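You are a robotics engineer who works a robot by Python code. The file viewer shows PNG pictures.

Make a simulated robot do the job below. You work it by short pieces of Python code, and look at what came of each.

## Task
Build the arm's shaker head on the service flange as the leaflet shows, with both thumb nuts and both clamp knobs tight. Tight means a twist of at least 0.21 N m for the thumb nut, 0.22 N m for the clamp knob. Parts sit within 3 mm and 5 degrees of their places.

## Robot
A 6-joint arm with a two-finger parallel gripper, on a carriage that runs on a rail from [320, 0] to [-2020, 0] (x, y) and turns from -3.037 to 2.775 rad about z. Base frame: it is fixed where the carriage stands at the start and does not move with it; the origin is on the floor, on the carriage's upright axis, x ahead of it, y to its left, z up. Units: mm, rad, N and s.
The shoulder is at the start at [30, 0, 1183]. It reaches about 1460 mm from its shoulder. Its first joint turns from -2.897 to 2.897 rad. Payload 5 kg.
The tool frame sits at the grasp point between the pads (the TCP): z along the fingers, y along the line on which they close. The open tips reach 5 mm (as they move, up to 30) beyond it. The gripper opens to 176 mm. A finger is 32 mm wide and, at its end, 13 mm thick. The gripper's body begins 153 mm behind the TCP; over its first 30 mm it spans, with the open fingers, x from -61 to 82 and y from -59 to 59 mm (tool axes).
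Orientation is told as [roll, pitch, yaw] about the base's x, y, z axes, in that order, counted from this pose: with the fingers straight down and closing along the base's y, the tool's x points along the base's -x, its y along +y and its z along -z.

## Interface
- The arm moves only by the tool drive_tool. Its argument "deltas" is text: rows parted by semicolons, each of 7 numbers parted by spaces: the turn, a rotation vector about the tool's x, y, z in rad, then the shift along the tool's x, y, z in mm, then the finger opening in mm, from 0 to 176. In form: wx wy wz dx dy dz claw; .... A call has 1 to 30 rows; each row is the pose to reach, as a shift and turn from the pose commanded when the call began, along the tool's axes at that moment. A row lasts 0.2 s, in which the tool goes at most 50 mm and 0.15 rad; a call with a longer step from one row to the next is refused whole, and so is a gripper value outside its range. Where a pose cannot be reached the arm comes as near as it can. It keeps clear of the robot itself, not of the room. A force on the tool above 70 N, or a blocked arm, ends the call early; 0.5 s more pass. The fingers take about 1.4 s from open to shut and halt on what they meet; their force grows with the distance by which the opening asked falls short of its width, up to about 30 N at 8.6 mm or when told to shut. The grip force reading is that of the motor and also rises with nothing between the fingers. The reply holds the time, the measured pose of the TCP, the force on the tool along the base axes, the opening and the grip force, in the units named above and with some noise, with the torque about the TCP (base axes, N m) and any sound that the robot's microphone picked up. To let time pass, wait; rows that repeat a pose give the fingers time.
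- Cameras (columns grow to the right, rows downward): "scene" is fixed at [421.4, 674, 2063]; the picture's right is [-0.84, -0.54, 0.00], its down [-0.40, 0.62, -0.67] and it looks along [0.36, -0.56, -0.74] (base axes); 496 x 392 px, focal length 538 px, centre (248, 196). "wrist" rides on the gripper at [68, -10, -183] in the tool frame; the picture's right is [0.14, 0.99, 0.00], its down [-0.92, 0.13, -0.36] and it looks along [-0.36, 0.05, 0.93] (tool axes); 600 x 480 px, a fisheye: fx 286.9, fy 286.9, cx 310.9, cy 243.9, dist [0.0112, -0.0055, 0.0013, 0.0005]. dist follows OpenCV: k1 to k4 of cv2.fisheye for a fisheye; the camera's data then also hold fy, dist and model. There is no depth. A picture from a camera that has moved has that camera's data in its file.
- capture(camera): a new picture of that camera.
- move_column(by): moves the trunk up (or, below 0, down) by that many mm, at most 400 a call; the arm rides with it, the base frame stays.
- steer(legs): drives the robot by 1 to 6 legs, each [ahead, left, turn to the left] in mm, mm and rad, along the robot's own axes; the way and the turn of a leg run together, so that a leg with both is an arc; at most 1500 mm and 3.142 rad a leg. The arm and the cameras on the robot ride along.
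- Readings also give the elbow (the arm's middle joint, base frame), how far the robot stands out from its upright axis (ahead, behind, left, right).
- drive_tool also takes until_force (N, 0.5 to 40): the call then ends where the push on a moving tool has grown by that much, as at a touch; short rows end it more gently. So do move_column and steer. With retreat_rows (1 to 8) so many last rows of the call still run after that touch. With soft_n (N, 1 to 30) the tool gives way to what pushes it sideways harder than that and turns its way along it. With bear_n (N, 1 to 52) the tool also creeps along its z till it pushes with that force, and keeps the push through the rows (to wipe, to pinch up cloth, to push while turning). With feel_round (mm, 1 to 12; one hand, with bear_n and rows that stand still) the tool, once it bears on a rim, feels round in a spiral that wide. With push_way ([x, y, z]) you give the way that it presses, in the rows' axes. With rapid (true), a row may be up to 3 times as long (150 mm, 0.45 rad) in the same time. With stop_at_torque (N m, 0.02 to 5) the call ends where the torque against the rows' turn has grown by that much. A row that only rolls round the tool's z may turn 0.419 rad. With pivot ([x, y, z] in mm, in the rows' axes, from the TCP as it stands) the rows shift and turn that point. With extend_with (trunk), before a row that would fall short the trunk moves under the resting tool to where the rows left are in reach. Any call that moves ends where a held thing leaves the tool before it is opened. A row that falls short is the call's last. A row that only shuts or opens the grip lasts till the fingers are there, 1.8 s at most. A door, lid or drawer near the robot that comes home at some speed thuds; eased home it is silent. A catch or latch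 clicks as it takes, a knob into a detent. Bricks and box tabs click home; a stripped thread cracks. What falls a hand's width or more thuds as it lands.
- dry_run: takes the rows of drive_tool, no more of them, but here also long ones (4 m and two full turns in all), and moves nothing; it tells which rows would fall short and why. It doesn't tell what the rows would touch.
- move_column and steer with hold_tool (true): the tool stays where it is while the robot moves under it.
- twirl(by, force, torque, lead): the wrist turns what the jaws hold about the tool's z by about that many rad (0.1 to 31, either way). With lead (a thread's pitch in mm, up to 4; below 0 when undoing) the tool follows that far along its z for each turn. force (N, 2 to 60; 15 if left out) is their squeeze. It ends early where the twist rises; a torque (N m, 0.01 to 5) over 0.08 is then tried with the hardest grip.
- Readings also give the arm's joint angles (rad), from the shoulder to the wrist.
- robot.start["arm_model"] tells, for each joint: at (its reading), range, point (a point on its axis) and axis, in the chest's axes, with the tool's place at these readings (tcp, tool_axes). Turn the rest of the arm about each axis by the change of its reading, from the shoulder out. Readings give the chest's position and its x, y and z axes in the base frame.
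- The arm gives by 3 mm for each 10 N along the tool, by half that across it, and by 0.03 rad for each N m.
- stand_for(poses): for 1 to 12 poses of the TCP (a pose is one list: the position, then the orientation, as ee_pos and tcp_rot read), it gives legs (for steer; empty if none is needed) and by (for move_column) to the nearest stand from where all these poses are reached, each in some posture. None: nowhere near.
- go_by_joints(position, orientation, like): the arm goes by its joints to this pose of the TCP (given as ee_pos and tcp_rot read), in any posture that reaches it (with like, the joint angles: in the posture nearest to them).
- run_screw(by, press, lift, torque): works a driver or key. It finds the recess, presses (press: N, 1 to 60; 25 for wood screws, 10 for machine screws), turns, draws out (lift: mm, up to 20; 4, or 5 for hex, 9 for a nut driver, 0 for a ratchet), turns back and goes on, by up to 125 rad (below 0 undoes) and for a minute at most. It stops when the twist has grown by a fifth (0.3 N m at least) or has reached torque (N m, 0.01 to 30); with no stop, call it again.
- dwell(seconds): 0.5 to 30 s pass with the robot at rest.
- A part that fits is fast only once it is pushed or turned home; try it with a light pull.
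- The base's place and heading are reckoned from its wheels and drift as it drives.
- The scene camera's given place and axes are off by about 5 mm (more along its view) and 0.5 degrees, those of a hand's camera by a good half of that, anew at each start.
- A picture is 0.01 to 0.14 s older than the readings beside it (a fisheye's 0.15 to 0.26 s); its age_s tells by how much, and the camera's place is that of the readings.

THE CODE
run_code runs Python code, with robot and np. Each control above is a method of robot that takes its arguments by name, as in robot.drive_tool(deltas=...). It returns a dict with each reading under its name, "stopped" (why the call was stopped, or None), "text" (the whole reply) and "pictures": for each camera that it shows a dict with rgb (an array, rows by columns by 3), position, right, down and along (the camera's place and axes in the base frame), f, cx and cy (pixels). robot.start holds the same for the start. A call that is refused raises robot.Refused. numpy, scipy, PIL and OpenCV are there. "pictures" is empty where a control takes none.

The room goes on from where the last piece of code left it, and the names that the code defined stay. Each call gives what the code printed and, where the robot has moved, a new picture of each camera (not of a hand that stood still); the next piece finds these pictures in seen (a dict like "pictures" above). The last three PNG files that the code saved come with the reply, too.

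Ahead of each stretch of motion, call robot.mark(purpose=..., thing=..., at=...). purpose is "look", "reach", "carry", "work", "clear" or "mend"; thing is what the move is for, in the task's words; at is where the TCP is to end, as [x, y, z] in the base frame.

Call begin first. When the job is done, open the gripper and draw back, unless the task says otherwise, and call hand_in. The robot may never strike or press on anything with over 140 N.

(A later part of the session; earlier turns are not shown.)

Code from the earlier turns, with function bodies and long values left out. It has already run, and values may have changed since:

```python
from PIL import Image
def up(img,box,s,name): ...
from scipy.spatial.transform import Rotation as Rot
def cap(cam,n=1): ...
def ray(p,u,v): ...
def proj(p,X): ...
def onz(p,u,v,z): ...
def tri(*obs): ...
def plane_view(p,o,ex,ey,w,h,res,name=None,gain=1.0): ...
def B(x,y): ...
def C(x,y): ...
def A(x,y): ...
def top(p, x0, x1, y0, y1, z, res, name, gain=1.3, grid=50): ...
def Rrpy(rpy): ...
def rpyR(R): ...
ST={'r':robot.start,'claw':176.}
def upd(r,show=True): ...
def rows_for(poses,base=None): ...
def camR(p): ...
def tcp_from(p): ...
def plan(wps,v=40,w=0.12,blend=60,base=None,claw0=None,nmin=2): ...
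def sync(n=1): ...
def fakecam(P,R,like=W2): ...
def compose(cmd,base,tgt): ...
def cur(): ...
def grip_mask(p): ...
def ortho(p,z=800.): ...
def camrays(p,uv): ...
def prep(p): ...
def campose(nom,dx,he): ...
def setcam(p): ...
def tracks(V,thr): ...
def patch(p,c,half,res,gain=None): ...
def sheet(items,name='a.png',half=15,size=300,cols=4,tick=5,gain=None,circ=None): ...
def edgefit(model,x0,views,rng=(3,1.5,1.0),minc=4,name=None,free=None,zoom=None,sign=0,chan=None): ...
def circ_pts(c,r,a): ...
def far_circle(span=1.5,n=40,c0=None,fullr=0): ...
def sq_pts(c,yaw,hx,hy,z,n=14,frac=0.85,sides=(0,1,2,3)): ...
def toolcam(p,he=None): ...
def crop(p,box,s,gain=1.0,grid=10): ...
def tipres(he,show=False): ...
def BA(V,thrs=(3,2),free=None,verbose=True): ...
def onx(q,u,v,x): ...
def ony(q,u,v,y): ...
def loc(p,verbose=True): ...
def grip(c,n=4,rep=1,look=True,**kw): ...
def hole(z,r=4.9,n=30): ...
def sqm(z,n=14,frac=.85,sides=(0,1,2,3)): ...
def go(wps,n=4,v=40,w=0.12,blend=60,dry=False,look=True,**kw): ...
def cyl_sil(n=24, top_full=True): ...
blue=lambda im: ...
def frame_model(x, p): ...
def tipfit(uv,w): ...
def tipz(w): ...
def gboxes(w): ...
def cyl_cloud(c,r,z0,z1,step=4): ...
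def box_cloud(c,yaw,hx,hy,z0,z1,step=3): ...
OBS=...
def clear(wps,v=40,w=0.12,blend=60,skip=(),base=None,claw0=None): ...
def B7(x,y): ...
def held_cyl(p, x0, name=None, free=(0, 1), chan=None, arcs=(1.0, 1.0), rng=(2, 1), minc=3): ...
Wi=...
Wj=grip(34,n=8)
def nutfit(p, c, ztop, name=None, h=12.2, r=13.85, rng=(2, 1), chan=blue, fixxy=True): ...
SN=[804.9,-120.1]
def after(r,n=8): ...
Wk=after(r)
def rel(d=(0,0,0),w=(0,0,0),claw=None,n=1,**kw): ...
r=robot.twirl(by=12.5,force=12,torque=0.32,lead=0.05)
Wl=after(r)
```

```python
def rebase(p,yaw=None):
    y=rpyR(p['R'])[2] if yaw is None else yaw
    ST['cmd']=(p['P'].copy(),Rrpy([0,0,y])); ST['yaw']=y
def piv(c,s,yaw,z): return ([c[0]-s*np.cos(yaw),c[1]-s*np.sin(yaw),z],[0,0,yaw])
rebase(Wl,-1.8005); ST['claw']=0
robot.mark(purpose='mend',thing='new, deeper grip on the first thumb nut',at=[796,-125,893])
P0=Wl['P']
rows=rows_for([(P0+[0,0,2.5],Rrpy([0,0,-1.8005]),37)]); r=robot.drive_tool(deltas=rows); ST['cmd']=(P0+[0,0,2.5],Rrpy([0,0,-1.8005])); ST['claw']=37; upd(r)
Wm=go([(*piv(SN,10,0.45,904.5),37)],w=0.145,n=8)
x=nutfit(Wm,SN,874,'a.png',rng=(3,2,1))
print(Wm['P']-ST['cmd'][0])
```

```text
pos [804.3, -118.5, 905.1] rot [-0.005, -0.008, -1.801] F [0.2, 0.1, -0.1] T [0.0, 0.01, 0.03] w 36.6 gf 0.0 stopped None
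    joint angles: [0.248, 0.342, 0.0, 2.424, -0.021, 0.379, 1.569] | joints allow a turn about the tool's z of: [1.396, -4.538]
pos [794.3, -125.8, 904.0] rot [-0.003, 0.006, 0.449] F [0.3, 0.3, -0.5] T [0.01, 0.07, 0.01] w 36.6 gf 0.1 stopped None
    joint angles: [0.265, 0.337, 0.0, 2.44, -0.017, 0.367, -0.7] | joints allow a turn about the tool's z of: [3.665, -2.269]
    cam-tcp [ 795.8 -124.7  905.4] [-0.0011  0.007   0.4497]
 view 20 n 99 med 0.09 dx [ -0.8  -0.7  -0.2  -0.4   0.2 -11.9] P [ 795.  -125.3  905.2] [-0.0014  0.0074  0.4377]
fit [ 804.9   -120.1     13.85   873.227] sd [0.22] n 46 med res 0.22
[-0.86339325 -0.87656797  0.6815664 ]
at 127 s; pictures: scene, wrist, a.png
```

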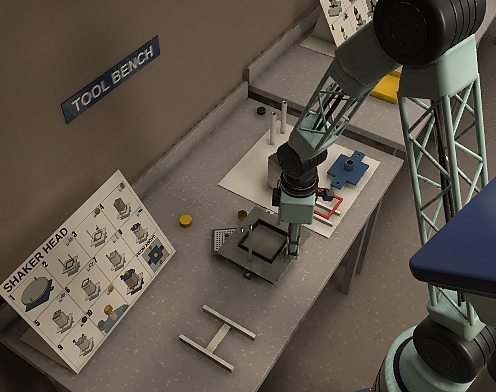

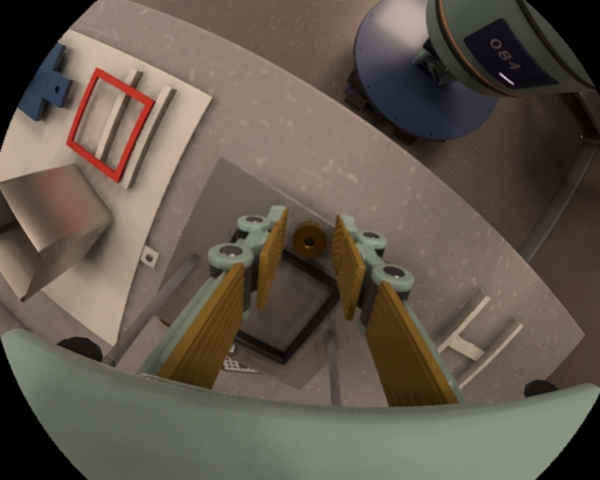

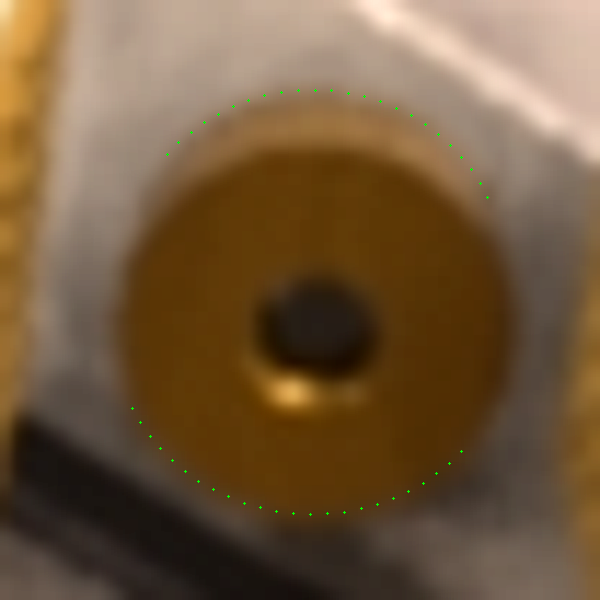

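```python
robot.mark(purpose='work',thing='tighten the first thumb nut',at=[795,-120,893])
SNc=[SN[0]+0.8,SN[1]+0.8]
Wn=go([(*piv(SNc,10,0.45,902),37),(*piv(SNc,10,0.45,892.5),37)],v=4,blend=1,until_force=3,n=4)
assert not ST['r']['stopped']
grip(20,rep=2,look=False)
def turn_piv(s,ang,step,tq,**kw):
    n=int(np.ceil(abs(ang)/step)); rows='; '.join('0 0 %.4f 0 0 0 %.1f'%(ang*k/n,ST['claw']) for k in range(1,n+1))
    y0=ST['r']['tcp_rot'][2]
    r=robot.drive_tool(deltas=rows,pivot=[-s,0,0],stop_at_torque=tq,**kw) if s else robot.drive_tool(deltas=rows,stop_at_torque=tq,**kw)
    upd(r); y1=r['tcp_rot'][2]; F=np.array(r['contact_force']); rv=s*np.array([np.cos(y1),np.sin(y1)])*1e-3
    print('  turned %.3f'%(y0-y1),'torque about axis %.3f'%(r['torque'][2]-(rv[0]*F[1]-rv[1]*F[0]))); return r
r=turn_piv(10,0.92,0.04,0.3)
```

```text
pos [795.9, -125.0, 892.7] rot [-0.004, 0.006, 0.444] F [-0.1, -0.1, 0.0] T [0.04, -0.04, -0.04] w 36.6 gf 0.1 stopped None
    joint angles: [0.264, 0.36, 0.0, 2.447, -0.019, 0.339, -0.693] | joints allow a turn about the tool's z of: [3.665, -2.269]
    cam-tcp [ 796.9 -125.3  891.9] [-0.0014  0.0072  0.4471]
 view 21 n 102 med 0.09 dx [-0.8  0.6  1.8  0.2  0.4 -0.8] P [ 796.1 -124.7  893.7] [-0.001   0.0075  0.4463]
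pos [795.8, -124.2, 893.3] rot [-0.002, 0.007, 0.447] F [-0.5, -0.1, 0.3] T [-0.01, -0.01, -0.02] w 27.1 gf 20.5 stopped None
    mean force: [-1.03, 1.48, -0.13] | joint angles: [0.264, 0.36, 0.0, 2.447, -0.017, 0.34, -0.696] | joints allow a turn about the tool's z of: [3.665, -2.269]
pos [796.1, -115.6, 893.5] rot [-0.012, 0.004, -0.471] F [-1.8, -3.9, -0.3] T [-0.12, 0.1, -0.07] w 27.1 gf 20.7 stopped None
    joint angles: [0.241, 0.358, 0.0, 2.449, -0.033, 0.342, 0.257] | joints allow a turn about the tool's z of: [2.793, -3.142]
  turned 0.918 torque about axis -0.027
at 135 s; pictures: scene, wrist
```

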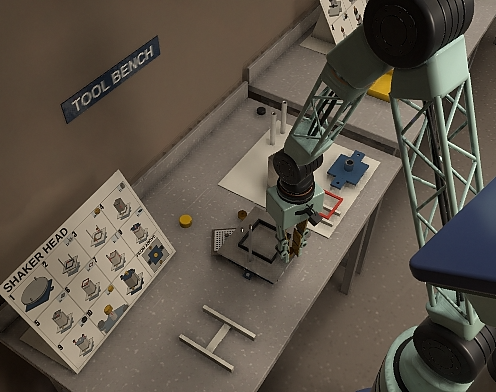

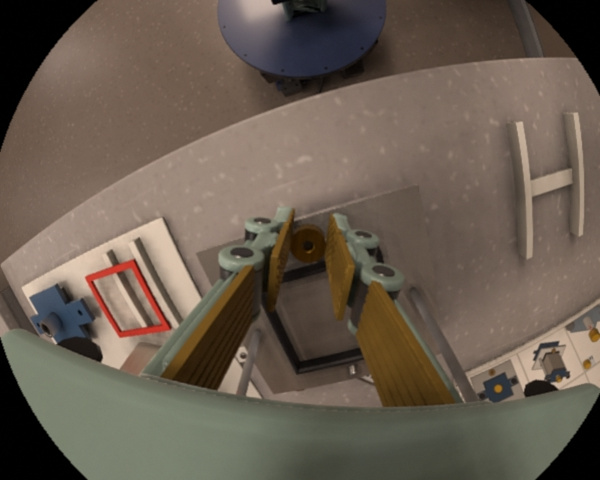

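```python
def stroke(c,s,z,yfrom,y0,y1,wopen,wshut,tq,step=0.05):
    # open, go back, shut, turn
    ST['cmd']=(np.array(piv(c,s,yfrom,z)[0]),Rrpy([0,0,yfrom])) if ST.get('resync') is None else ST['cmd']
    n=int(np.ceil(abs(y0-yfrom)/0.145)); f=lambda y,w:(np.array(piv(c,s,y,z)[0]),Rrpy([0,0,y]),w)
    poses=[(ST['cmd'][0],ST['cmd'][1],wopen)]+[f(yfrom+(y0-yfrom)*k/n,wopen) for k in range(1,n+1)]+[f(y0,wopen),f(y0,wshut)]
    r=robot.drive_tool(deltas=rows_for(poses,ST['cmd'])); ST['cmd']=f(y0,0)[:2]; ST['claw']=wshut; upd(r)
    assert not r['stopped'] and r['gripper_width']>wshut+3
    r=turn_piv(s,y0-y1,step,tq)
    yy=y1 if not r['stopped'] else r['tcp_rot'][2]
    ST['cmd']=f(yy,0)[:2]; ST['yaw']=yy; return r
ST['resync']=True
ST['cmd']=(np.array(piv(SNc,10,-0.47,892.5)[0]),Rrpy([0,0,-0.47]))
SNc=[SN[0]+0.6,SN[1]+0.4]
yf=-0.47
for i in range(4):
    r=stroke(SNc,10,892.5,yf,0.5,-0.5,33,20,0.3); yf=ST['yaw']
    if r['stopped']: break
Wo=sync(8); loc(Wo); x=nutfit(Wo,SN,873,'a.png',rng=(2,1))
```

```text
pos [794.7, -123.2, 892.6] rot [0.0, 0.009, 0.499] F [-0.3, 1.1, -0.4] T [-0.05, 0.0, 0.03] w 27.6 gf 21.0 stopped None
    mean force: [-0.07, 0.22, 0.09] | joint angles: [0.264, 0.36, 0.0, 2.445, -0.017, 0.342, -0.75] | joints allow a turn about the tool's z of: [3.665, -2.269]
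pos [795.3, -115.1, 893.5] rot [-0.004, 0.002, -0.5] F [1.2, 1.4, -0.4] T [-0.05, 0.02, 0.03] w 27.3 gf 21.5 stopped None
    joint angles: [0.246, 0.358, 0.0, 2.452, -0.01, 0.337, 0.258] | joints allow a turn about the tool's z of: [2.618, -3.316]
  turned 0.999 torque about axis 0.012
pos [793.7, -124.7, 894.4] rot [-0.001, 0.007, 0.503] F [-0.3, 3.9, 0.7] T [0.05, -0.01, 0.0] w 27.6 gf 23.3 stopped None
    mean force: [-0.2, 0.63, -0.15] | joint angles: [0.265, 0.358, 0.0, 2.447, -0.016, 0.342, -0.756] | joints allow a turn about the tool's z of: [3.665, -2.269]
pos [795.0, -114.7, 892.8] rot [-0.004, 0.005, -0.499] F [0.2, 0.4, 0.3] T [0.18, 0.15, 0.04] w 27.3 gf 22.2 stopped None
    joint angles: [0.246, 0.358, 0.0, 2.45, -0.014, 0.34, 0.264] | joints allow a turn about the tool's z of: [2.618, -3.316]
  turned 1.002 torque about axis 0.036
pos [794.3, -124.5, 893.0] rot [-0.001, 0.011, 0.504] F [-0.4, 2.6, -0.2] T [0.06, 0.02, 0.02] w 27.4 gf 21.4 stopped None
    mean force: [-0.35, 0.26, 0.16] | joint angles: [0.264, 0.36, 0.0, 2.445, -0.019, 0.346, -0.752] | joints allow a turn about the tool's z of: [3.665, -2.269]
pos [795.5, -115.8, 894.3] rot [-0.009, 0.001, -0.497] F [0.3, 0.1, -0.1] T [-0.02, 0.01, 0.0] w 26.8 gf 20.6 stopped None
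    joint angles: [0.243, 0.356, 0.0, 2.452, -0.023, 0.335, 0.272] | joints allow a turn about the tool's z of: [2.618, -3.316]
  turned 1.001 torque about axis -0.002
pos [795.2, -125.4, 892.8] rot [-0.004, 0.006, 0.5] F [-0.1, -0.1, -0.3] T [0.03, 0.04, 0.05] w 27.8 gf 23.1 stopped None
    mean force: [-0.74, 0.75, -0.05] | joint angles: [0.262, 0.358, 0.0, 2.449, -0.024, 0.337, -0.744] | joints allow a turn about the tool's z of: [3.665, -2.269]
pos [795.8, -115.8, 892.0] rot [-0.01, -0.003, -0.495] F [-0.5, 0.7, -0.1] T [-0.27, -0.29, 0.06] w 27.8 gf 24.0 stopped None
    joint angles: [0.243, 0.358, 0.0, 2.454, -0.03, 0.33, 0.276] | joints allow a turn about the tool's z of: [2.618, -3.316]
  turned 0.995 torque about axis 0.056
    cam-tcp [ 795.4 -114.9  892.3] [-0.0094 -0.0021 -0.4899]
 view 22 n 168 med 0.10 dx [ 0.3 -0.2 -0.1  8.4  5.9 14.4] P [ 795.8 -115.1  892.1] [-0.0048  0.0071 -0.4755]
fit [ 804.9   -120.1     13.85   872.471] sd [0.158] n 46 med res 0.11
at 167 s; pictures: scene, wrist, a.png
```

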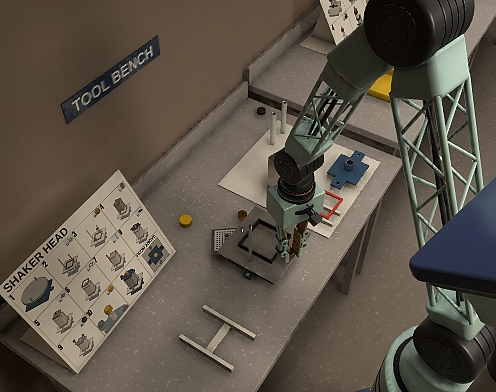

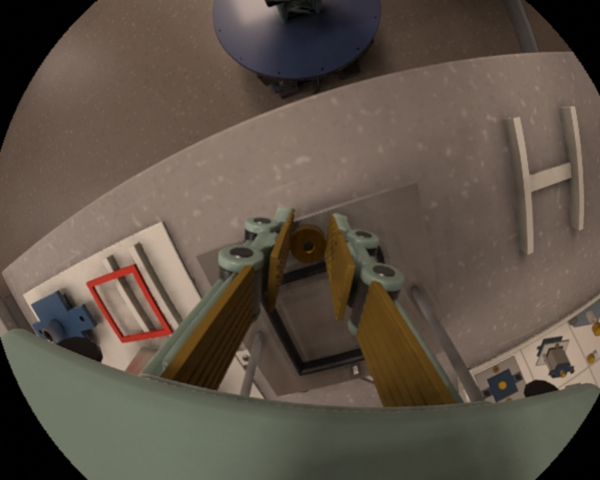

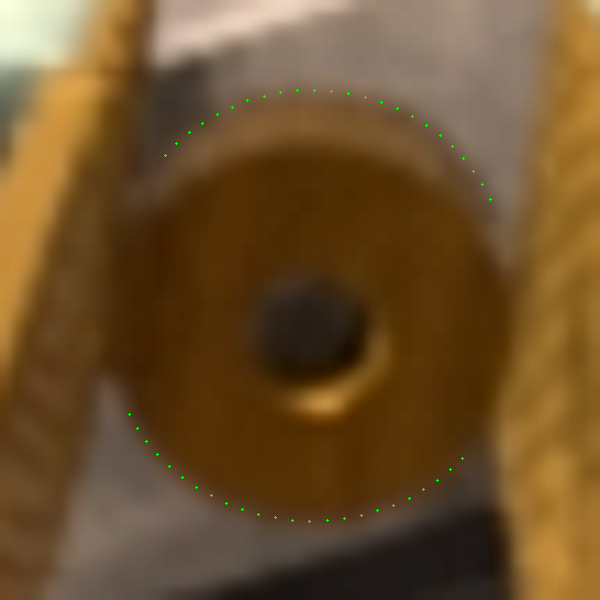

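```python
for i in range(4):
    r=stroke(SNc,10,892.5,yf,0.5,-0.5,33,20,0.3); yf=ST['yaw']
    if r['stopped']: break
Wo=sync(8); loc(Wo); x=nutfit(Wo,SN,873,'a.png',rng=(2,1))
```

```text
pos [795.4, -123.1, 892.8] rot [-0.002, 0.007, 0.498] F [-0.3, -0.7, 0.2] T [0.0, -0.03, -0.01] w 28.0 gf 23.2 stopped None
    mean force: [-0.06, 0.52, 0.03] | joint angles: [0.262, 0.36, 0.0, 2.449, -0.023, 0.337, -0.744] | joints allow a turn about the tool's z of: [3.665, -2.269]
pos [793.8, -120.4, 893.1] rot [-0.005, 0.008, 0.099] F [0.0, 2.2, 0.3] T [0.08, 0.03, -0.01] w 26.8 gf 22.0 stopped stopped in row 10: the torque grew by the amount asked; the commanded pose is now the measured one
    joint angles: [0.257, 0.358, 0.0, 2.452, -0.023, 0.337, -0.337] | joints allow a turn about the tool's z of: [3.316, -2.618]
  turned 0.399 torque about axis -0.032
    cam-tcp [ 794.7 -120.4  893.4] [-0.0032  0.0086  0.1002]
 view 23 n 124 med 0.08 dx [-0.6 -0.4 -0.9 -0.8 -0.6 -2. ] P [ 794.  -120.8  892.5] [-0.0041  0.008   0.0982]
fit [ 804.9   -120.1     13.85   871.931] sd [0.183] n 46 med res 0.15
at 173 s; pictures: scene, wrist, a.png
```

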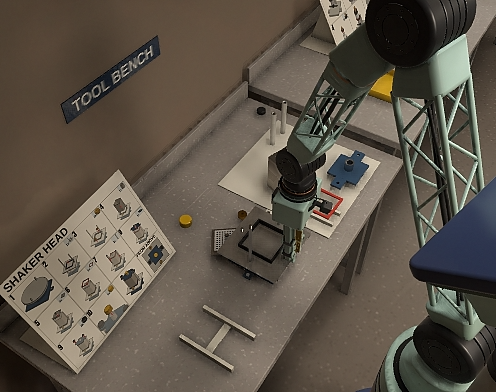

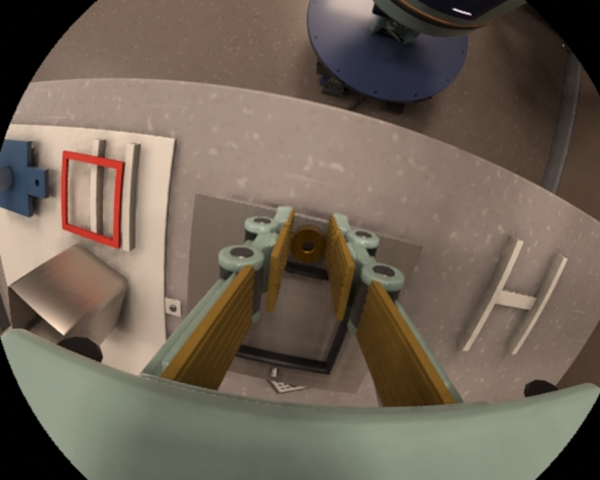

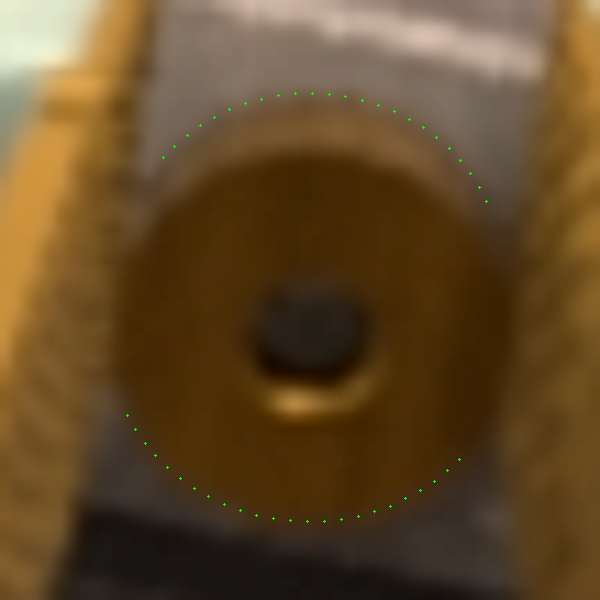

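```python
def load(s,da,rep=3):
    rows='; '.join(['0 0 %.4f 0 0 0 %.1f'%(da,ST['claw'])]*rep)
    r=robot.drive_tool(deltas=rows,pivot=[-s,0,0]) if s else robot.drive_tool(deltas=rows)
    ST['r']=r; y1=r['tcp_rot'][2]; F=np.array(r.get('mean force',r['contact_force'])); rv=s*np.array([np.cos(y1),np.sin(y1)])*1e-3
    t=r['torque'][2]-(rv[0]*F[1]-rv[1]*F[0]); print('yaw',y1,'j7',r['joint angles'][6],'F',F,'T',r['torque'],'axis torque %.3f'%t,'w',r['gripper_width'],r['stopped'],[l for l in r['text'].split('\n') if 'sound' in l or 'heard' in l]); return t
tot=0
for i in range(6):
    t=load(10,0.025); tot+=0.025
    if t>0.3: break
```

```text
yaw 0.079 j7 -0.311 F [ 0.98 -2.73  0.07] T [-0.05, -0.02, 0.24] axis torque 0.268 w 26.8 None []
yaw 0.05 j7 -0.274 F [ 1.34 -2.09  0.24] T [-0.07, -0.02, 0.2] axis torque 0.222 w 27.6 None []
yaw 0.028 j7 -0.255 F [-0.23 -0.02  0.87] T [-0.01, 0.04, 0.2] axis torque 0.200 w 27.6 None []
yaw -0.004 j7 -0.216 F [-1.92 -0.97  0.2 ] T [-0.04, 0.01, 0.13] axis torque 0.140 w 27.6 None []
yaw -0.025 j7 -0.19 F [ 1.13 -3.08  0.04] T [-0.07, -0.01, 0.18] axis torque 0.211 w 27.9 None []
yaw -0.049 j7 -0.194 F [-0.27 -0.45 -0.05] T [0.02, 0.02, 0.1] axis torque 0.105 w 27.9 None []
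at 177 s; pictures: scene, wrist
```

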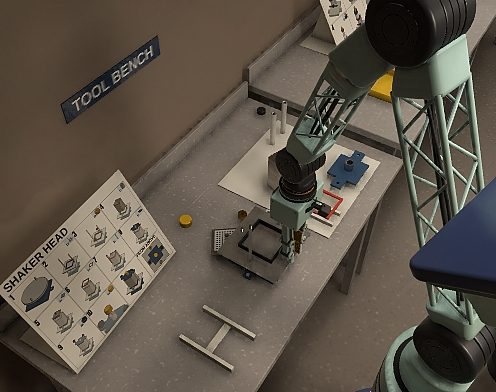

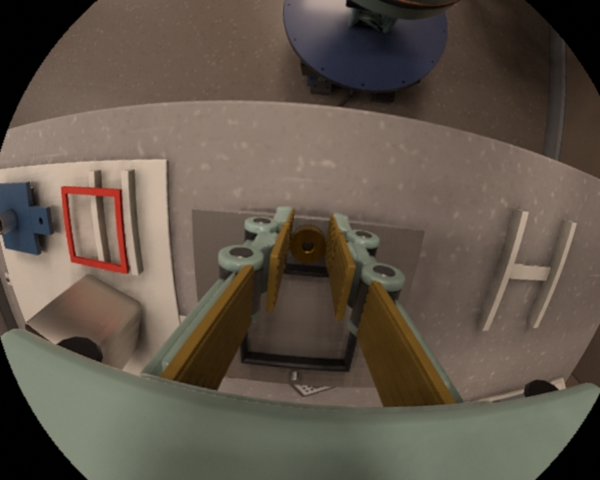

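```python
grip(10,rep=1,look=False)
r=turn_piv(10,0.4,0.02,0.38); print(r['text'])
```

```text
pos [794.5, -118.3, 891.6] rot [-0.005, 0.011, -0.052] F [0.5, 0.0, -0.9] T [-0.01, 0.02, 0.21] w 27.9 gf 29.1 stopped None
    mean force: [-0.04, -0.04, 0.56] | joint angles: [0.255, 0.358, 0.0, 2.45, -0.017, 0.342, -0.19] | joints allow a turn about the tool's z of: [3.142, -2.793]
pos [793.8, -115.9, 891.8] rot [-0.006, 0.002, -0.45] F [1.4, -2.1, 1.7] T [0.1, 0.12, 0.19] w 27.3 gf 28.3 stopped None
    joint angles: [0.244, 0.358, 0.0, 2.454, -0.023, 0.333, 0.222] | joints allow a turn about the tool's z of: [2.793, -3.142]
  turned 0.398 torque about axis 0.203
clock: 182.1
ee_pos: [793.8, -115.9, 891.8]
tcp_rot: [-0.006, 0.002, -0.45]
contact_force: [1.4, -2.1, 1.7]
torque: [0.1, 0.12, 0.19]
gripper_width: 27.3
grasp_force: 28.3
joint angles: [0.244, 0.358, 0.0, 2.454, -0.023, 0.333, 0.222]
elbow: [604.1, -65.4, 1656.2]
joints allow a turn about the tool's z of: [2.793, -3.142]
trunk travel left (down, up): [-30.0, 320.0]
robot x, y, heading: [317.4, 3.1, -0.003]
stands out: [544.0, 2567.0, 353.0, 247.0]
chest position: [316.7, 0.4, 1063.7]
chest axes: [[1.0, -0.0031, -0.0002], [0.0031, 1.0, 0.0002], [0.0002, -0.0002, 1.0]]
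at 182 s; pictures: scene, wrist
```

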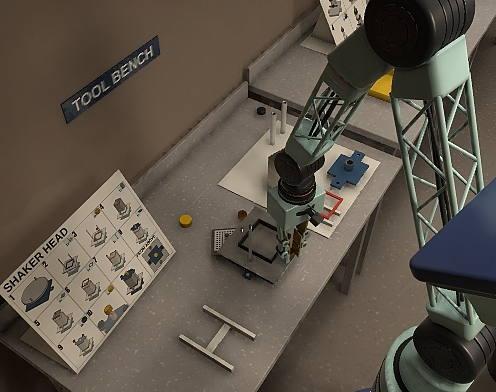

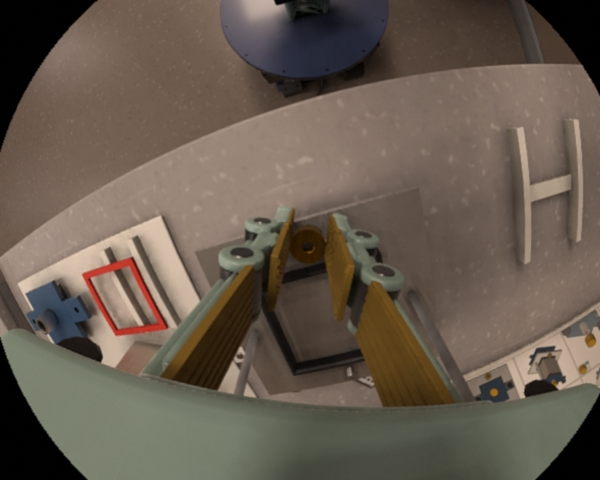

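```python
t=load(10,-0.018,rep=2)
r=turn_piv(10,0.11,0.01,0.32)
```

```text
yaw -0.441 j7 0.213 F [-0.1  1.1  1.2] T [0.17, -0.03, 0.06] axis torque 0.050 w 27.3 None []
pos [793.7, -115.7, 891.8] rot [-0.007, 0.0, -0.457] F [0.4, 0.1, 0.1] T [0.04, -0.01, -0.04] w 27.3 gf 28.0 stopped stopped in row 4: the torque grew by the amount asked; the commanded pose is now the measured one
    joint angles: [0.244, 0.358, 0.0, 2.456, -0.023, 0.332, 0.23] | joints allow a turn about the tool's z of: [2.793, -3.142]
  turned 0.016 torque about axis -0.043
at 184 s; pictures: scene, wrist
```

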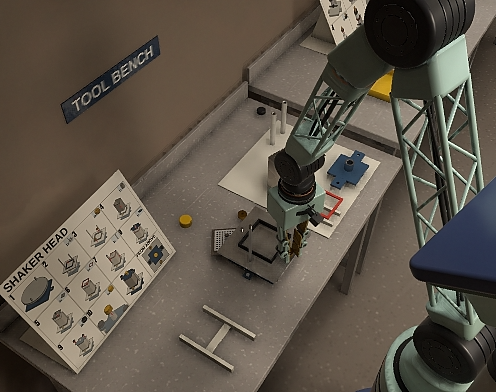

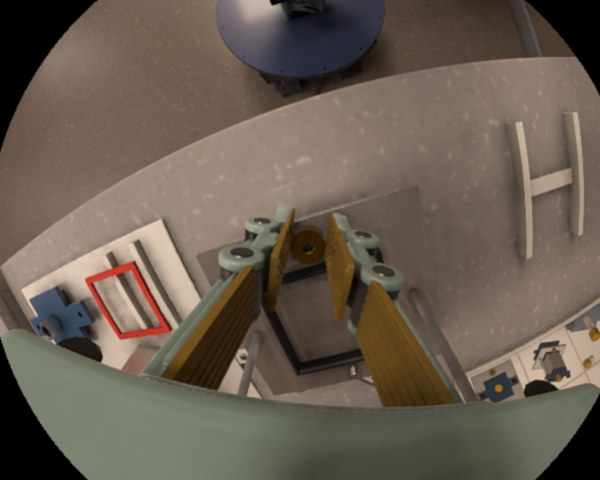

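```python
Wp=sync(4); loc(Wp); rebase(Wp,-0.457)
PC=np.array([880.6,-120.7])
OBS.update({'rodR':cyl_cloud(PC+[0,-76],4,858,1011),'rodL':cyl_cloud(PC+[0,76],4,858,1011),'plate':box_cloud(PC,0,93.6,97.2,850,858),'frame':box_cloud(PC,0,54,54,858,871.2),'stud':cyl_cloud([957,-120],4,858,869),'sieve':box_cloud([990,-98],0.63,47,47,802,818)})
P0=Wp['P']
wp=[([P0[0],P0[1],930],[0,0,-0.35],36),([860,-120,935],[0,0,0],36),([955,-120,935],[0,0,0],40),([1009.9,-203.3,925],[0,0,0],44),([1009.9,-203.3,868],[0,0,0],44)]
clear(wp,blend=[20,30,35,30],claw0=36)
robot.mark(purpose='clear',thing='first thumb nut',at=[P0[0],P0[1],930])
grip(36,look=False)
robot.mark(purpose='reach',thing='second thumb nut',at=[1009.9,-203.3,838])
Wq=go(wp,blend=[20,30,35,30],n=6)
n2=edgefit(cyl_sil(),[1009.9,-203.3,13.85,815.2,803],[Wq],rng=(4,2,1),name='a.png',chan=blue,zoom=700,free=[0,1,2])
```

```text
cam-tcp [ 795.1 -114.8  892.1] [-6.300e-03  3.000e-04 -4.551e-01]
 view 24 n 174 med 0.09 dx [-0.2 -0.  -0.3  0.1  0.7 -1.2] P [ 794.9 -114.8  891.8] [-0.0065  0.001  -0.4564]
12 rows {'rodR': (np.float64(12.7), 'row', 4, 'box', 5), 'rodL': (np.float64(11.1), 'row', 5, 'box', 2), 'plate': (np.float64(6.5), 'row', 0, 'box', 3), 'frame': (np.float64(3.7), 'row', 0, 'box', 0), 'stud': (np.float64(31.9), 'row', 8, 'box', 0), 'sieve': (np.float64(23.0), 'row', 11, 'box', 0)}
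pos [793.7, -115.7, 891.8] rot [-0.007, 0.0, -0.457] F [0.9, 0.2, 0.4] T [0.01, 0.03, 0.0] w 36.5 gf 0.2 stopped None
    mean force: [-0.02, -0.22, 0.08] | joint angles: [0.244, 0.358, 0.0, 2.456, -0.023, 0.332, 0.23] | joints allow a turn about the tool's z of: [2.793, -3.142]
pos [1011.1, -203.5, 866.4] rot [-0.003, 0.001, 0.003] F [0.6, -0.1, -0.4] T [0.05, 0.03, -0.01] w 43.6 gf 0.1 stopped None
    joint angles: [0.29, 0.602, 0.0, 1.974, -0.009, 0.565, -0.29] | joints allow a turn about the tool's z of: [3.316, -2.618]
    cam-tcp [1010.9 -202.   866.9] [-0.0042  0.002   0.0061]
 view 25 n 107 med 0.09 dx [-0.7 -0.7  0.8  5.8  7.  -0.4] P [1010.2 -202.7  867.8] [0.0016 0.009  0.0057]
fit [1010.25  -204.091   13.751  815.2    803.   ] sd [0.071 0.09  0.056] n 48 med res 0.10
at 187 s; pictures: scene, wrist, a.png
```

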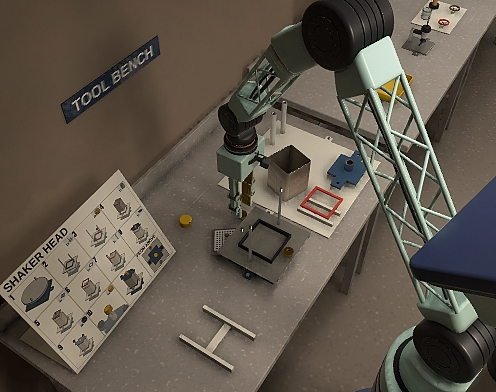

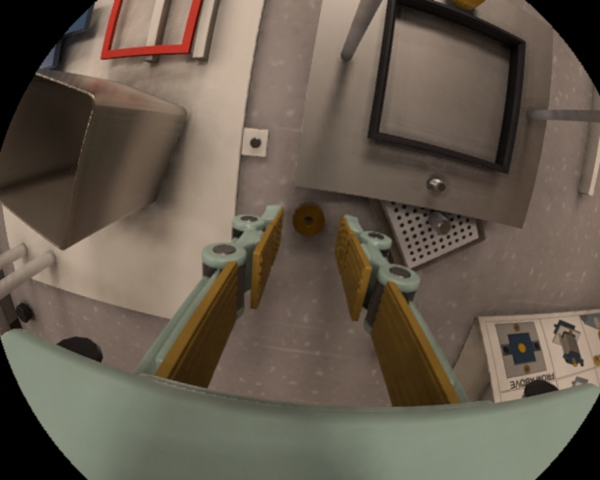

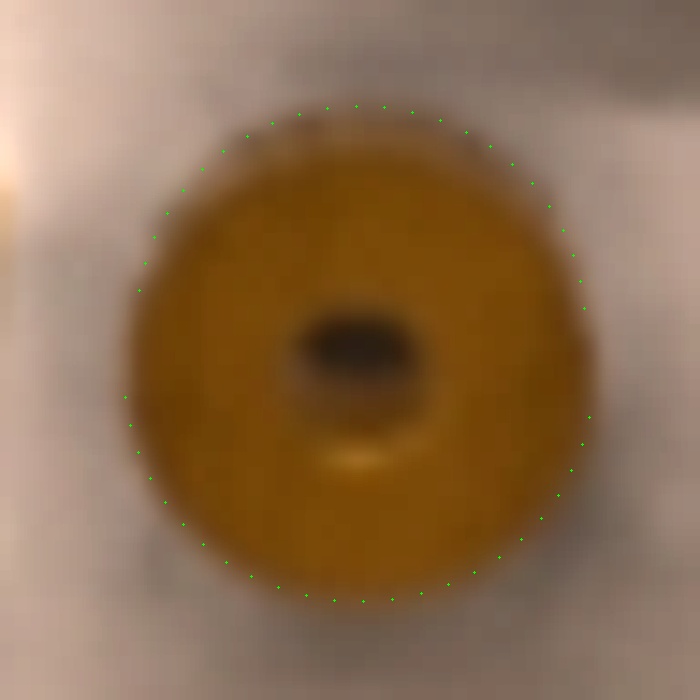

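```python
Wr=go([([1010.1,-204.7,838.5],[0,0,0],44)],v=14,n=4)
e=edgefit(cyl_sil(),[1010.25,-204.1,13.85,815.2,803],[Wr],rng=(3,2,1),chan=blue,free=[0,1])
off=e[:2]-Wr['P'][:2]; print('nut - tcp',off)
assert np.abs(off).max()<2.5
Ws=grip(21,rep=2); loc(Ws); zb=Ws['P'][2]-799.4; print('nut bottom below tcp',zb)
assert 26<ST['r']['gripper_width']<29
SF=[957.0,-120.3]
robot.mark(purpose='carry',thing='second thumb nut onto the far stud',at=[957,-120.3,901])
wp=[([1010.1,-204.7,912],[0,0,0.1],21),([975,-140,926],[0,0,1.1],21),([956.7,-120.9,912.5],[0,0,1.5],21)]
clear(wp,blend=[18,15],w=0.145)
Wt=go(wp,blend=[18,15],w=0.145,n=6)
x=held_cyl(Wt,[0,0,13.85,zb-15.8,zb-3.6],name='a.png',chan=blue)
print(Wt['P']+Wt['R']@[x[0],x[1],zb])
```

```text
pos [1011.1, -204.8, 839.2] rot [-0.005, 0.001, 0.003] F [-0.9, 0.1, 0.6] T [0.06, -0.01, 0.0] w 43.2 gf 0.1 stopped None
    joint angles: [0.295, 0.639, 0.0, 1.984, -0.01, 0.518, -0.291] | joints allow a turn about the tool's z of: [3.316, -2.618]
    cam-tcp [1011.2 -204.5  837.8] [-0.0037  0.001   0.0047]
 view 26 n 84 med 0.09 dx [-1.8 -0.4  1.3  0.6  1.7 -0.1] P [1009.3 -204.8  839.1] [-0.0031  0.0026  0.0046]
fit [1010.27 -204.02   13.85  815.2   803.  ] sd [0.083 0.089] n 44 med res 0.16
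nut - tcp [0.92865623 0.78741899]
pos [1010.0, -205.3, 837.6] rot [-0.005, 0.0, 0.003] F [-0.5, -0.6, 0.0] T [0.01, 0.02, 0.04] w 27.3 gf 18.3 stopped None
    mean force: [0.19, 0.07, -0.35] | joint angles: [0.295, 0.639, 0.0, 1.986, -0.01, 0.517, -0.291] | joints allow a turn about the tool's z of: [3.316, -2.618]
    cam-tcp [1009.7 -204.5  837. ] [-0.0041  0.0027  0.0043]
 view 27 n 85 med 0.10 dx [ 0.4 -1.1  0.5  0.6 -1.1  0.5] P [1010.1 -205.5  837.5] [-0.0035  0.0016  0.0048]
nut bottom below tcp 38.109441557428
14 rows {'rodR': (np.float64(24.3), 'row', 0, 'box', 7), 'rodL': (np.float64(51.2), 'row', 13, 'box', 2), 'plate': (np.float64(15.1), 'row', 1, 'box', 1), 'frame': (np.float64(11.6), 'row', 13, 'box', 0), 'stud': (np.float64(15.2), 'row', 13, 'box', 3), 'sieve': (np.float64(21.9), 'row', 0, 'box', 0)}
pos [957.3, -120.6, 913.1] rot [0.003, 0.008, 1.501] F [1.2, 0.3, 0.5] T [0.03, 0.01, 0.0] w 27.3 gf 17.6 stopped None
    joint angles: [0.187, 0.473, 0.0, 2.11, -0.014, 0.56, -1.681] | joints allow a turn about the tool's z of: [4.712, -1.222]
    cam-tcp [ 958.7 -121.2  911.3] [0.0049 0.0097 1.5024]
 view 28 n 172 med 0.13 dx [-2.  -0.6  0.4  7.1  1.6 -5.4] P [ 956.7 -121.8  911.7] [0.007  0.0027 1.4969]
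fit [ 0.109 -0.064 13.85  22.309 34.509] sd [0.063 0.11 ] n 37 med res 0.10
  bottom in base [ 956.49 -121.97  877.18]
[ 956.46401579 -121.97537697  873.58274738]
at 193 s; pictures: scene, wrist, a.png
```

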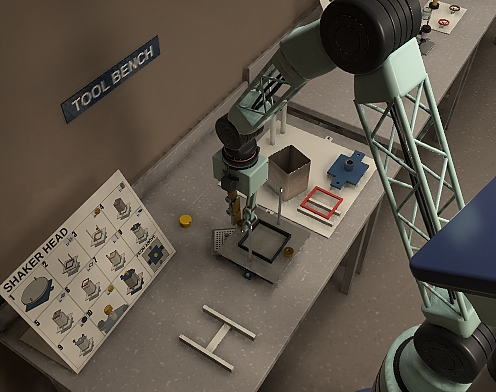

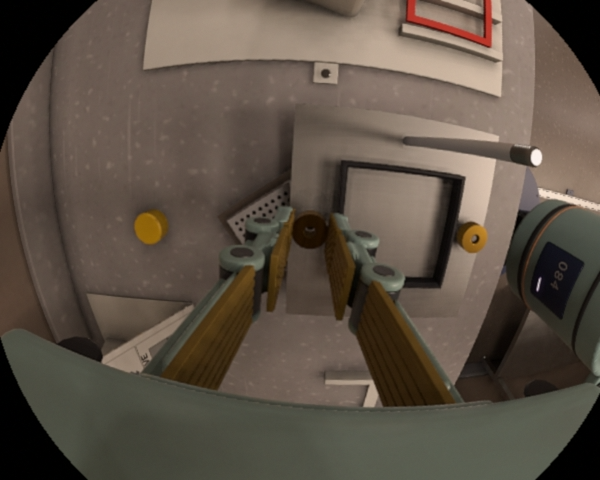

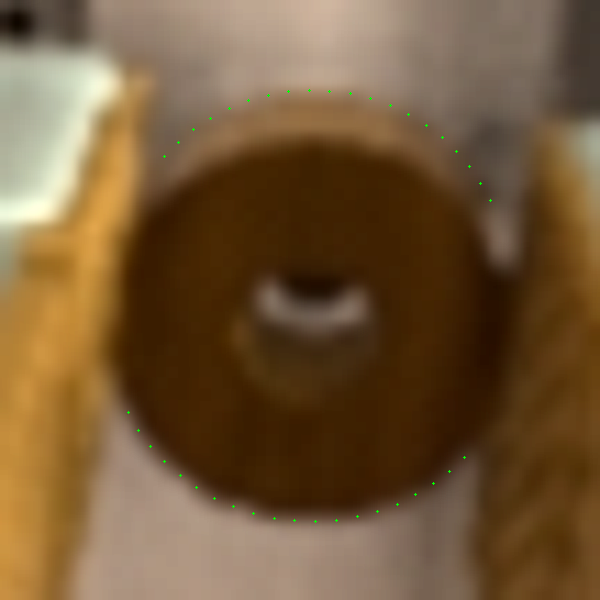

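```python
Wu=go([([957.1,-119.4,910.5],[0,0,1.5],21),([957.1,-119.4,899.5],[0,0,1.5],21)],v=2,blend=1,until_force=3,n=6)
x=held_cyl(Wu,[0,0,13.85,zb-15.8,zb-3.6],name='a.png',chan=blue)
print(Wu['P']+Wu['R']@[x[0],x[1],zb])
n1=edgefit(cyl_sil(),[804.9,-120.1,13.85,872.5,860.5],[Wt,Wu],rng=(2,1),name='b.png',chan=blue,zoom=600,free=[3,4])
```

```text
pos [955.8, -118.7, 904.8] rot [0.005, 0.008, 1.501] F [-1.9, 0.9, -1.1] T [0.01, 0.07, 0.02] w 27.3 gf 17.6 stopped stopped in row 8: the force on the tool changed by as much as was asked; the commanded pose now lies on the row's line, as far along as the tool got
    joint angles: [0.187, 0.483, 0.0, 2.114, -0.014, 0.548, -1.679] | joints allow a turn about the tool's z of: [4.712, -1.222]
    cam-tcp [ 957.9 -119.9  904.6] [0.0054 0.0069 1.5014]
    cmd now [ 957.1 -119.4  905. ]
 view 29 n 177 med 0.13 dx [-0.7 -0.5 -0.4  1.8  2.2  0.1] P [ 957.1 -120.4  904.2] [0.0077 0.0053 1.5015]
fit [ 1.3800e-01 -4.0000e-03  1.3850e+01  2.2309e+01  3.4509e+01] sd [0.073 0.124] n 32 med res 0.12
  bottom in base [ 956.86 -120.67  869.72]
[ 956.83345552 -120.68539128  866.1204749 ]
fit [ 804.9   -120.1     13.85   873.518  862.096] sd [0.124 0.225] n 79 med res 0.20
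at 195 s; pictures: scene, wrist, a.png, b.png
```

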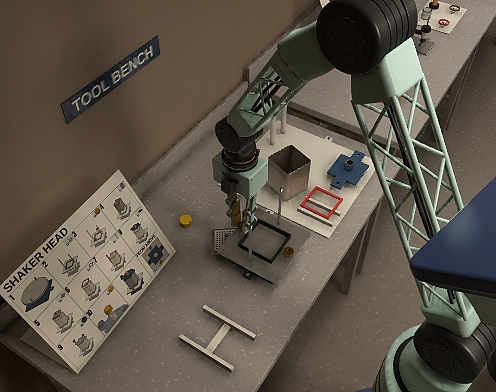

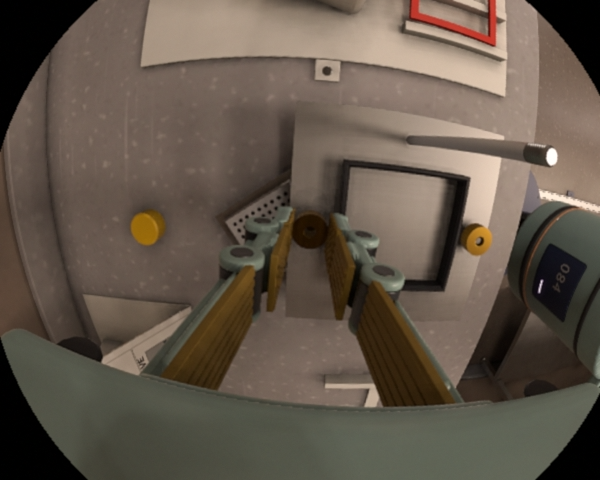

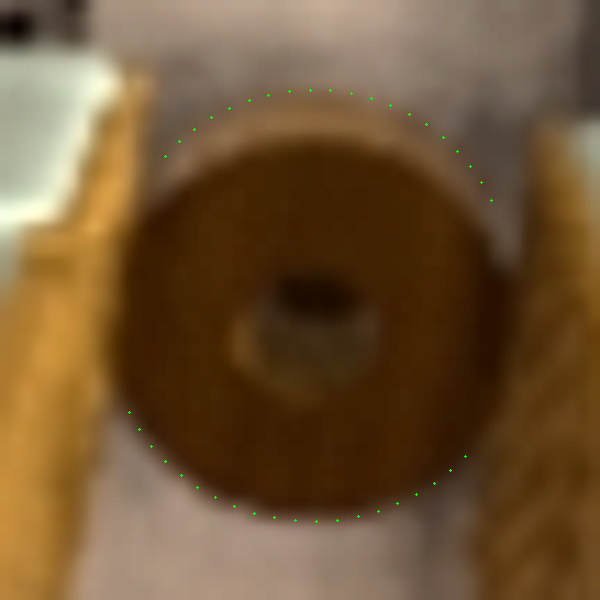

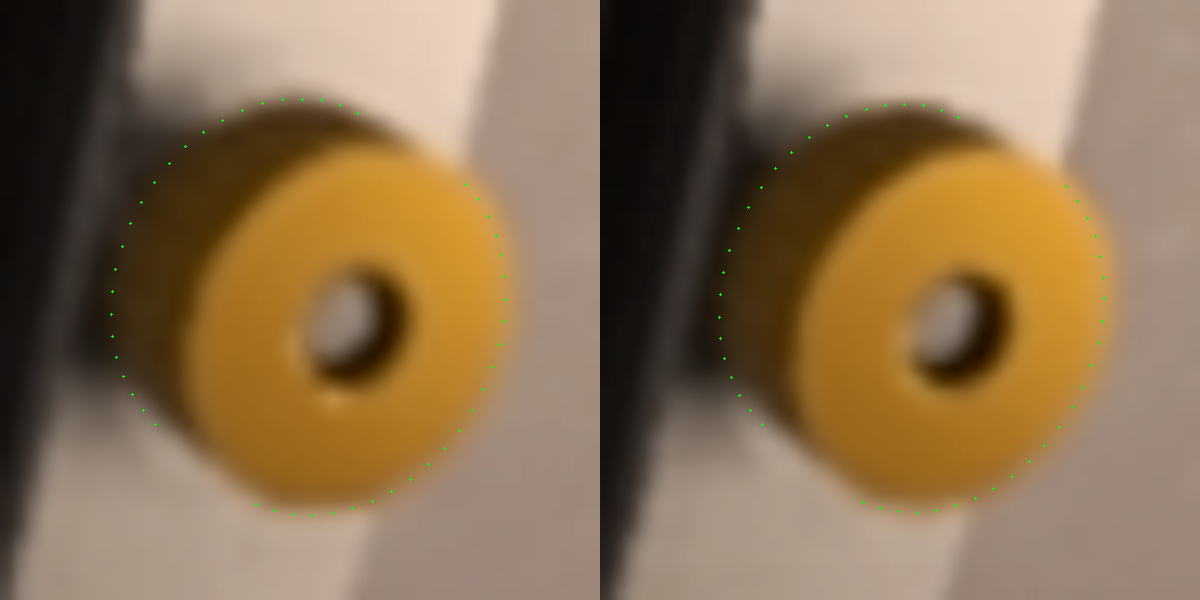

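```python
robot.mark(purpose='work',thing='screw the second thumb nut down',at=[957,-120.3,901])
r=robot.drive_tool(deltas='; '.join(['0 0 0 0 0 0 21']*6),bear_n=5,soft_n=1.5); print(r['text'])
Wv=after(r)
x=held_cyl(Wv,[0,0,13.85,zb-15.8,zb-3.6],name='a.png',chan=blue)
print(Wv['P']+Wv['R']@[x[0],x[1],zb])
```

```text
clock: 196.3
ee_pos: [955.6, -117.6, 900.1]
tcp_rot: [0.007, 0.008, 1.502]
contact_force: [-1.8, -0.8, 5.5]
mean force: [-1.94, -0.15, 1.57]
torque: [-0.03, 0.12, -0.01]
gripper_width: 27.3
grasp_force: 18.3
joint angles: [0.185, 0.489, 0.0, 2.117, -0.017, 0.541, -1.674]
elbow: [683.5, -64.1, 1614.0]
joints allow a turn about the tool's z of: [4.712, -1.222]
trunk travel left (down, up): [-30.0, 320.0]
robot x, y, heading: [317.5, 3.2, -0.003]
stands out: [706.0, 2567.0, 353.0, 247.0]
chest position: [316.4, 0.7, 1063.8]
chest axes: [[1.0, -0.0029, 0.0002], [0.0029, 1.0, -0.0001], [-0.0002, 0.0001, 1.0]]
pos [955.6, -117.6, 900.1] rot [0.007, 0.008, 1.502] F [-1.8, -0.8, 5.5] T [-0.03, 0.12, -0.01] w 27.3 gf 18.3 stopped None
    mean force: [-1.94, -0.15, 1.57] | joint angles: [0.185, 0.489, 0.0, 2.117, -0.017, 0.541, -1.674] | joints allow a turn about the tool's z of: [4.712, -1.222]
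    cam-tcp [ 956.8 -119.5  900.7] [0.0077 0.0089 1.5007]
 view 30 n 178 med 0.12 dx [-0.4 -0.6 -0.3  1.7  0.4  0.7] P [ 956.4 -120.1  900.4] [0.0082 0.0072 1.5015]
fit [1.7800e-01 1.2000e-02 1.3850e+01 2.2309e+01 3.4509e+01] sd [0.078 0.134] n 34 med res 0.19
  bottom in base [ 956.04 -120.49  865.88]
[ 956.00578838 -120.51857807  862.27955219]
at 196 s; pictures: scene, wrist, a.png
```

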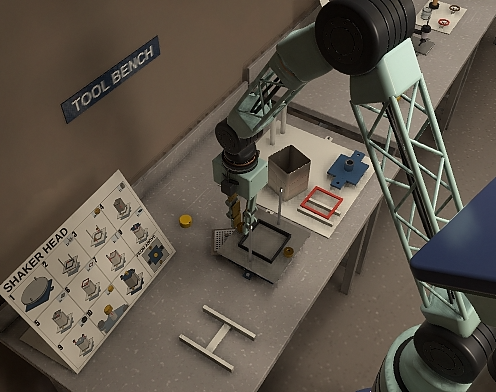

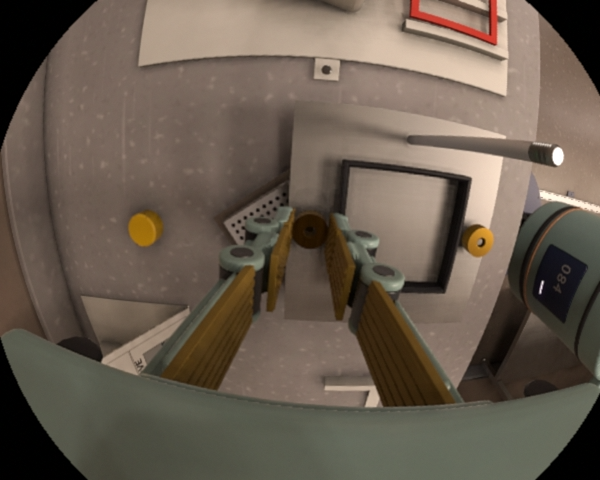

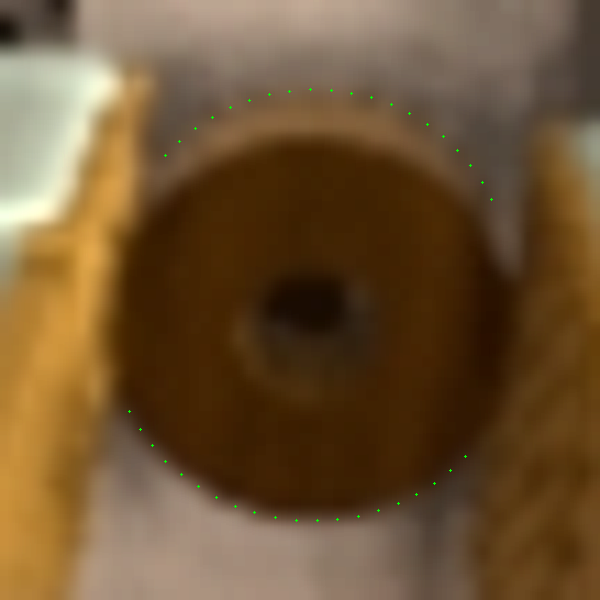

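```python
r=rel((0,0,0),n=1) if False else None
R_=Rrpy([0,0,1.5]); d=R_.T@np.array([-0.2,0,2.4])
r=robot.drive_tool(deltas='0 0 0 %.2f %.2f %.2f 21; 0 0 0 %.2f %.2f %.2f 21'%(*d,*d)); upd(r)
r=robot.twirl(by=18.8,force=12,lead=0.05)
Ww=after(r)
SF=[956.6,-120.4]
x=nutfit(Ww,SF,874.5,'a.png',rng=(3,2,1))
```

```text
pos [955.6, -117.7, 900.1] rot [0.007, 0.007, 1.502] F [-0.2, -0.1, -3.2] T [-0.01, 0.08, -0.03] w 27.3 gf 18.1 stopped None
    joint angles: [0.185, 0.489, 0.0, 2.117, -0.016, 0.541, -1.676] | joints allow a turn about the tool's z of: [4.712, -1.222]
pos [955.6, -119.7, 901.6] rot [-0.014, -0.012, -1.604] F [0.5, 1.0, 0.2] T [0.02, 0.02, 0.02] w 41.2 gf 0.0 stopped None
    mean force: [0.14, 0.11, -0.13] | joint angles: [0.183, 0.49, 0.0, 2.112, -0.028, 0.552, 1.442] | fingers rolled: 18.797 | strokes: 7
    cam-tcp [ 958.3 -120.3  901.4] [-0.0136 -0.0119 -1.6026]
 view 31 n 168 med 0.11 dx [-1.4  1.2 -0.3 -0.4 -1.5 -0.6] P [ 956.9 -119.   901.1] [-0.0121 -0.0123 -1.6032]
fit [ 956.6   -120.4     13.85   874.066] sd [0.19] n 44 med res 0.20
at 267 s; pictures: scene, wrist, a.png
```

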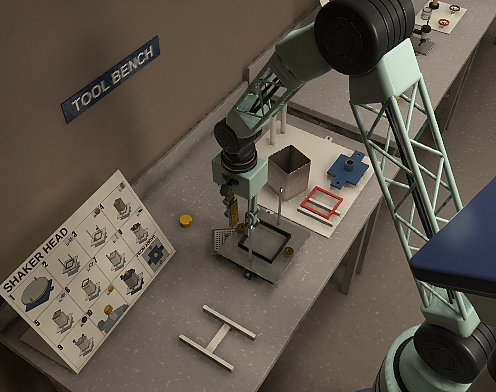

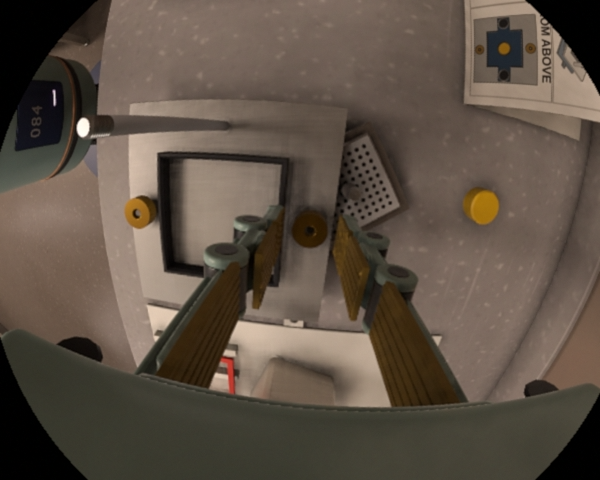

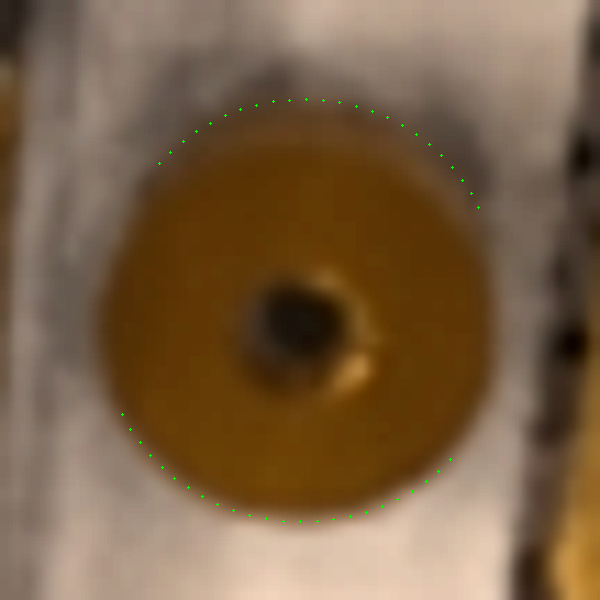

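```python
def rebase(p,yaw=None,k=0.8):
    e=rpyR(p['R']); y=e[2] if yaw is None else yaw
    ST['cmd']=(p['P'].copy(),Rrpy([e[0]*k,e[1]*k,y])); ST['yaw']=y
rebase(Ww); ST['claw']=41
s=-11.5
Wx=go([(list(Ww['P']+[0,0,3]),[0,0,-1.4],41),(*piv(SF,s,0.4,904.5),41),(*piv(SF,s,0.5,903.5),36)],w=0.145,blend=[1,1],n=6)
e=nutfit(Wx,SF,874,'a.png',rng=(3,2,1))
off=Wx['P']-ST['cmd'][0]; print(off)
```

```text
pos [965.4, -115.4, 905.0] rot [-0.002, -0.003, 0.499] F [0.0, 0.2, -0.5] T [-0.01, -0.02, 0.02] w 36.5 gf 0.1 stopped None
    joint angles: [0.182, 0.49, 0.0, 2.101, 0.0, 0.55, -0.684] | joints allow a turn about the tool's z of: [3.665, -2.269]
    cam-tcp [ 967.  -115.5  905.3] [-1.300e-03 -3.000e-04  5.003e-01]
 view 32 n 181 med 0.08 dx [ -1.2   0.2  -1.7   2.7   0.2 -26.2] P [ 965.8 -115.3  903.6] [ 0.0012 -0.0014  0.4741]
fit [ 956.6   -120.4     13.85   874.804] sd [0.266] n 31 med res 0.21
[-0.8951628  -0.4294636   0.13449688]
at 271 s; pictures: scene, wrist, a.png
```

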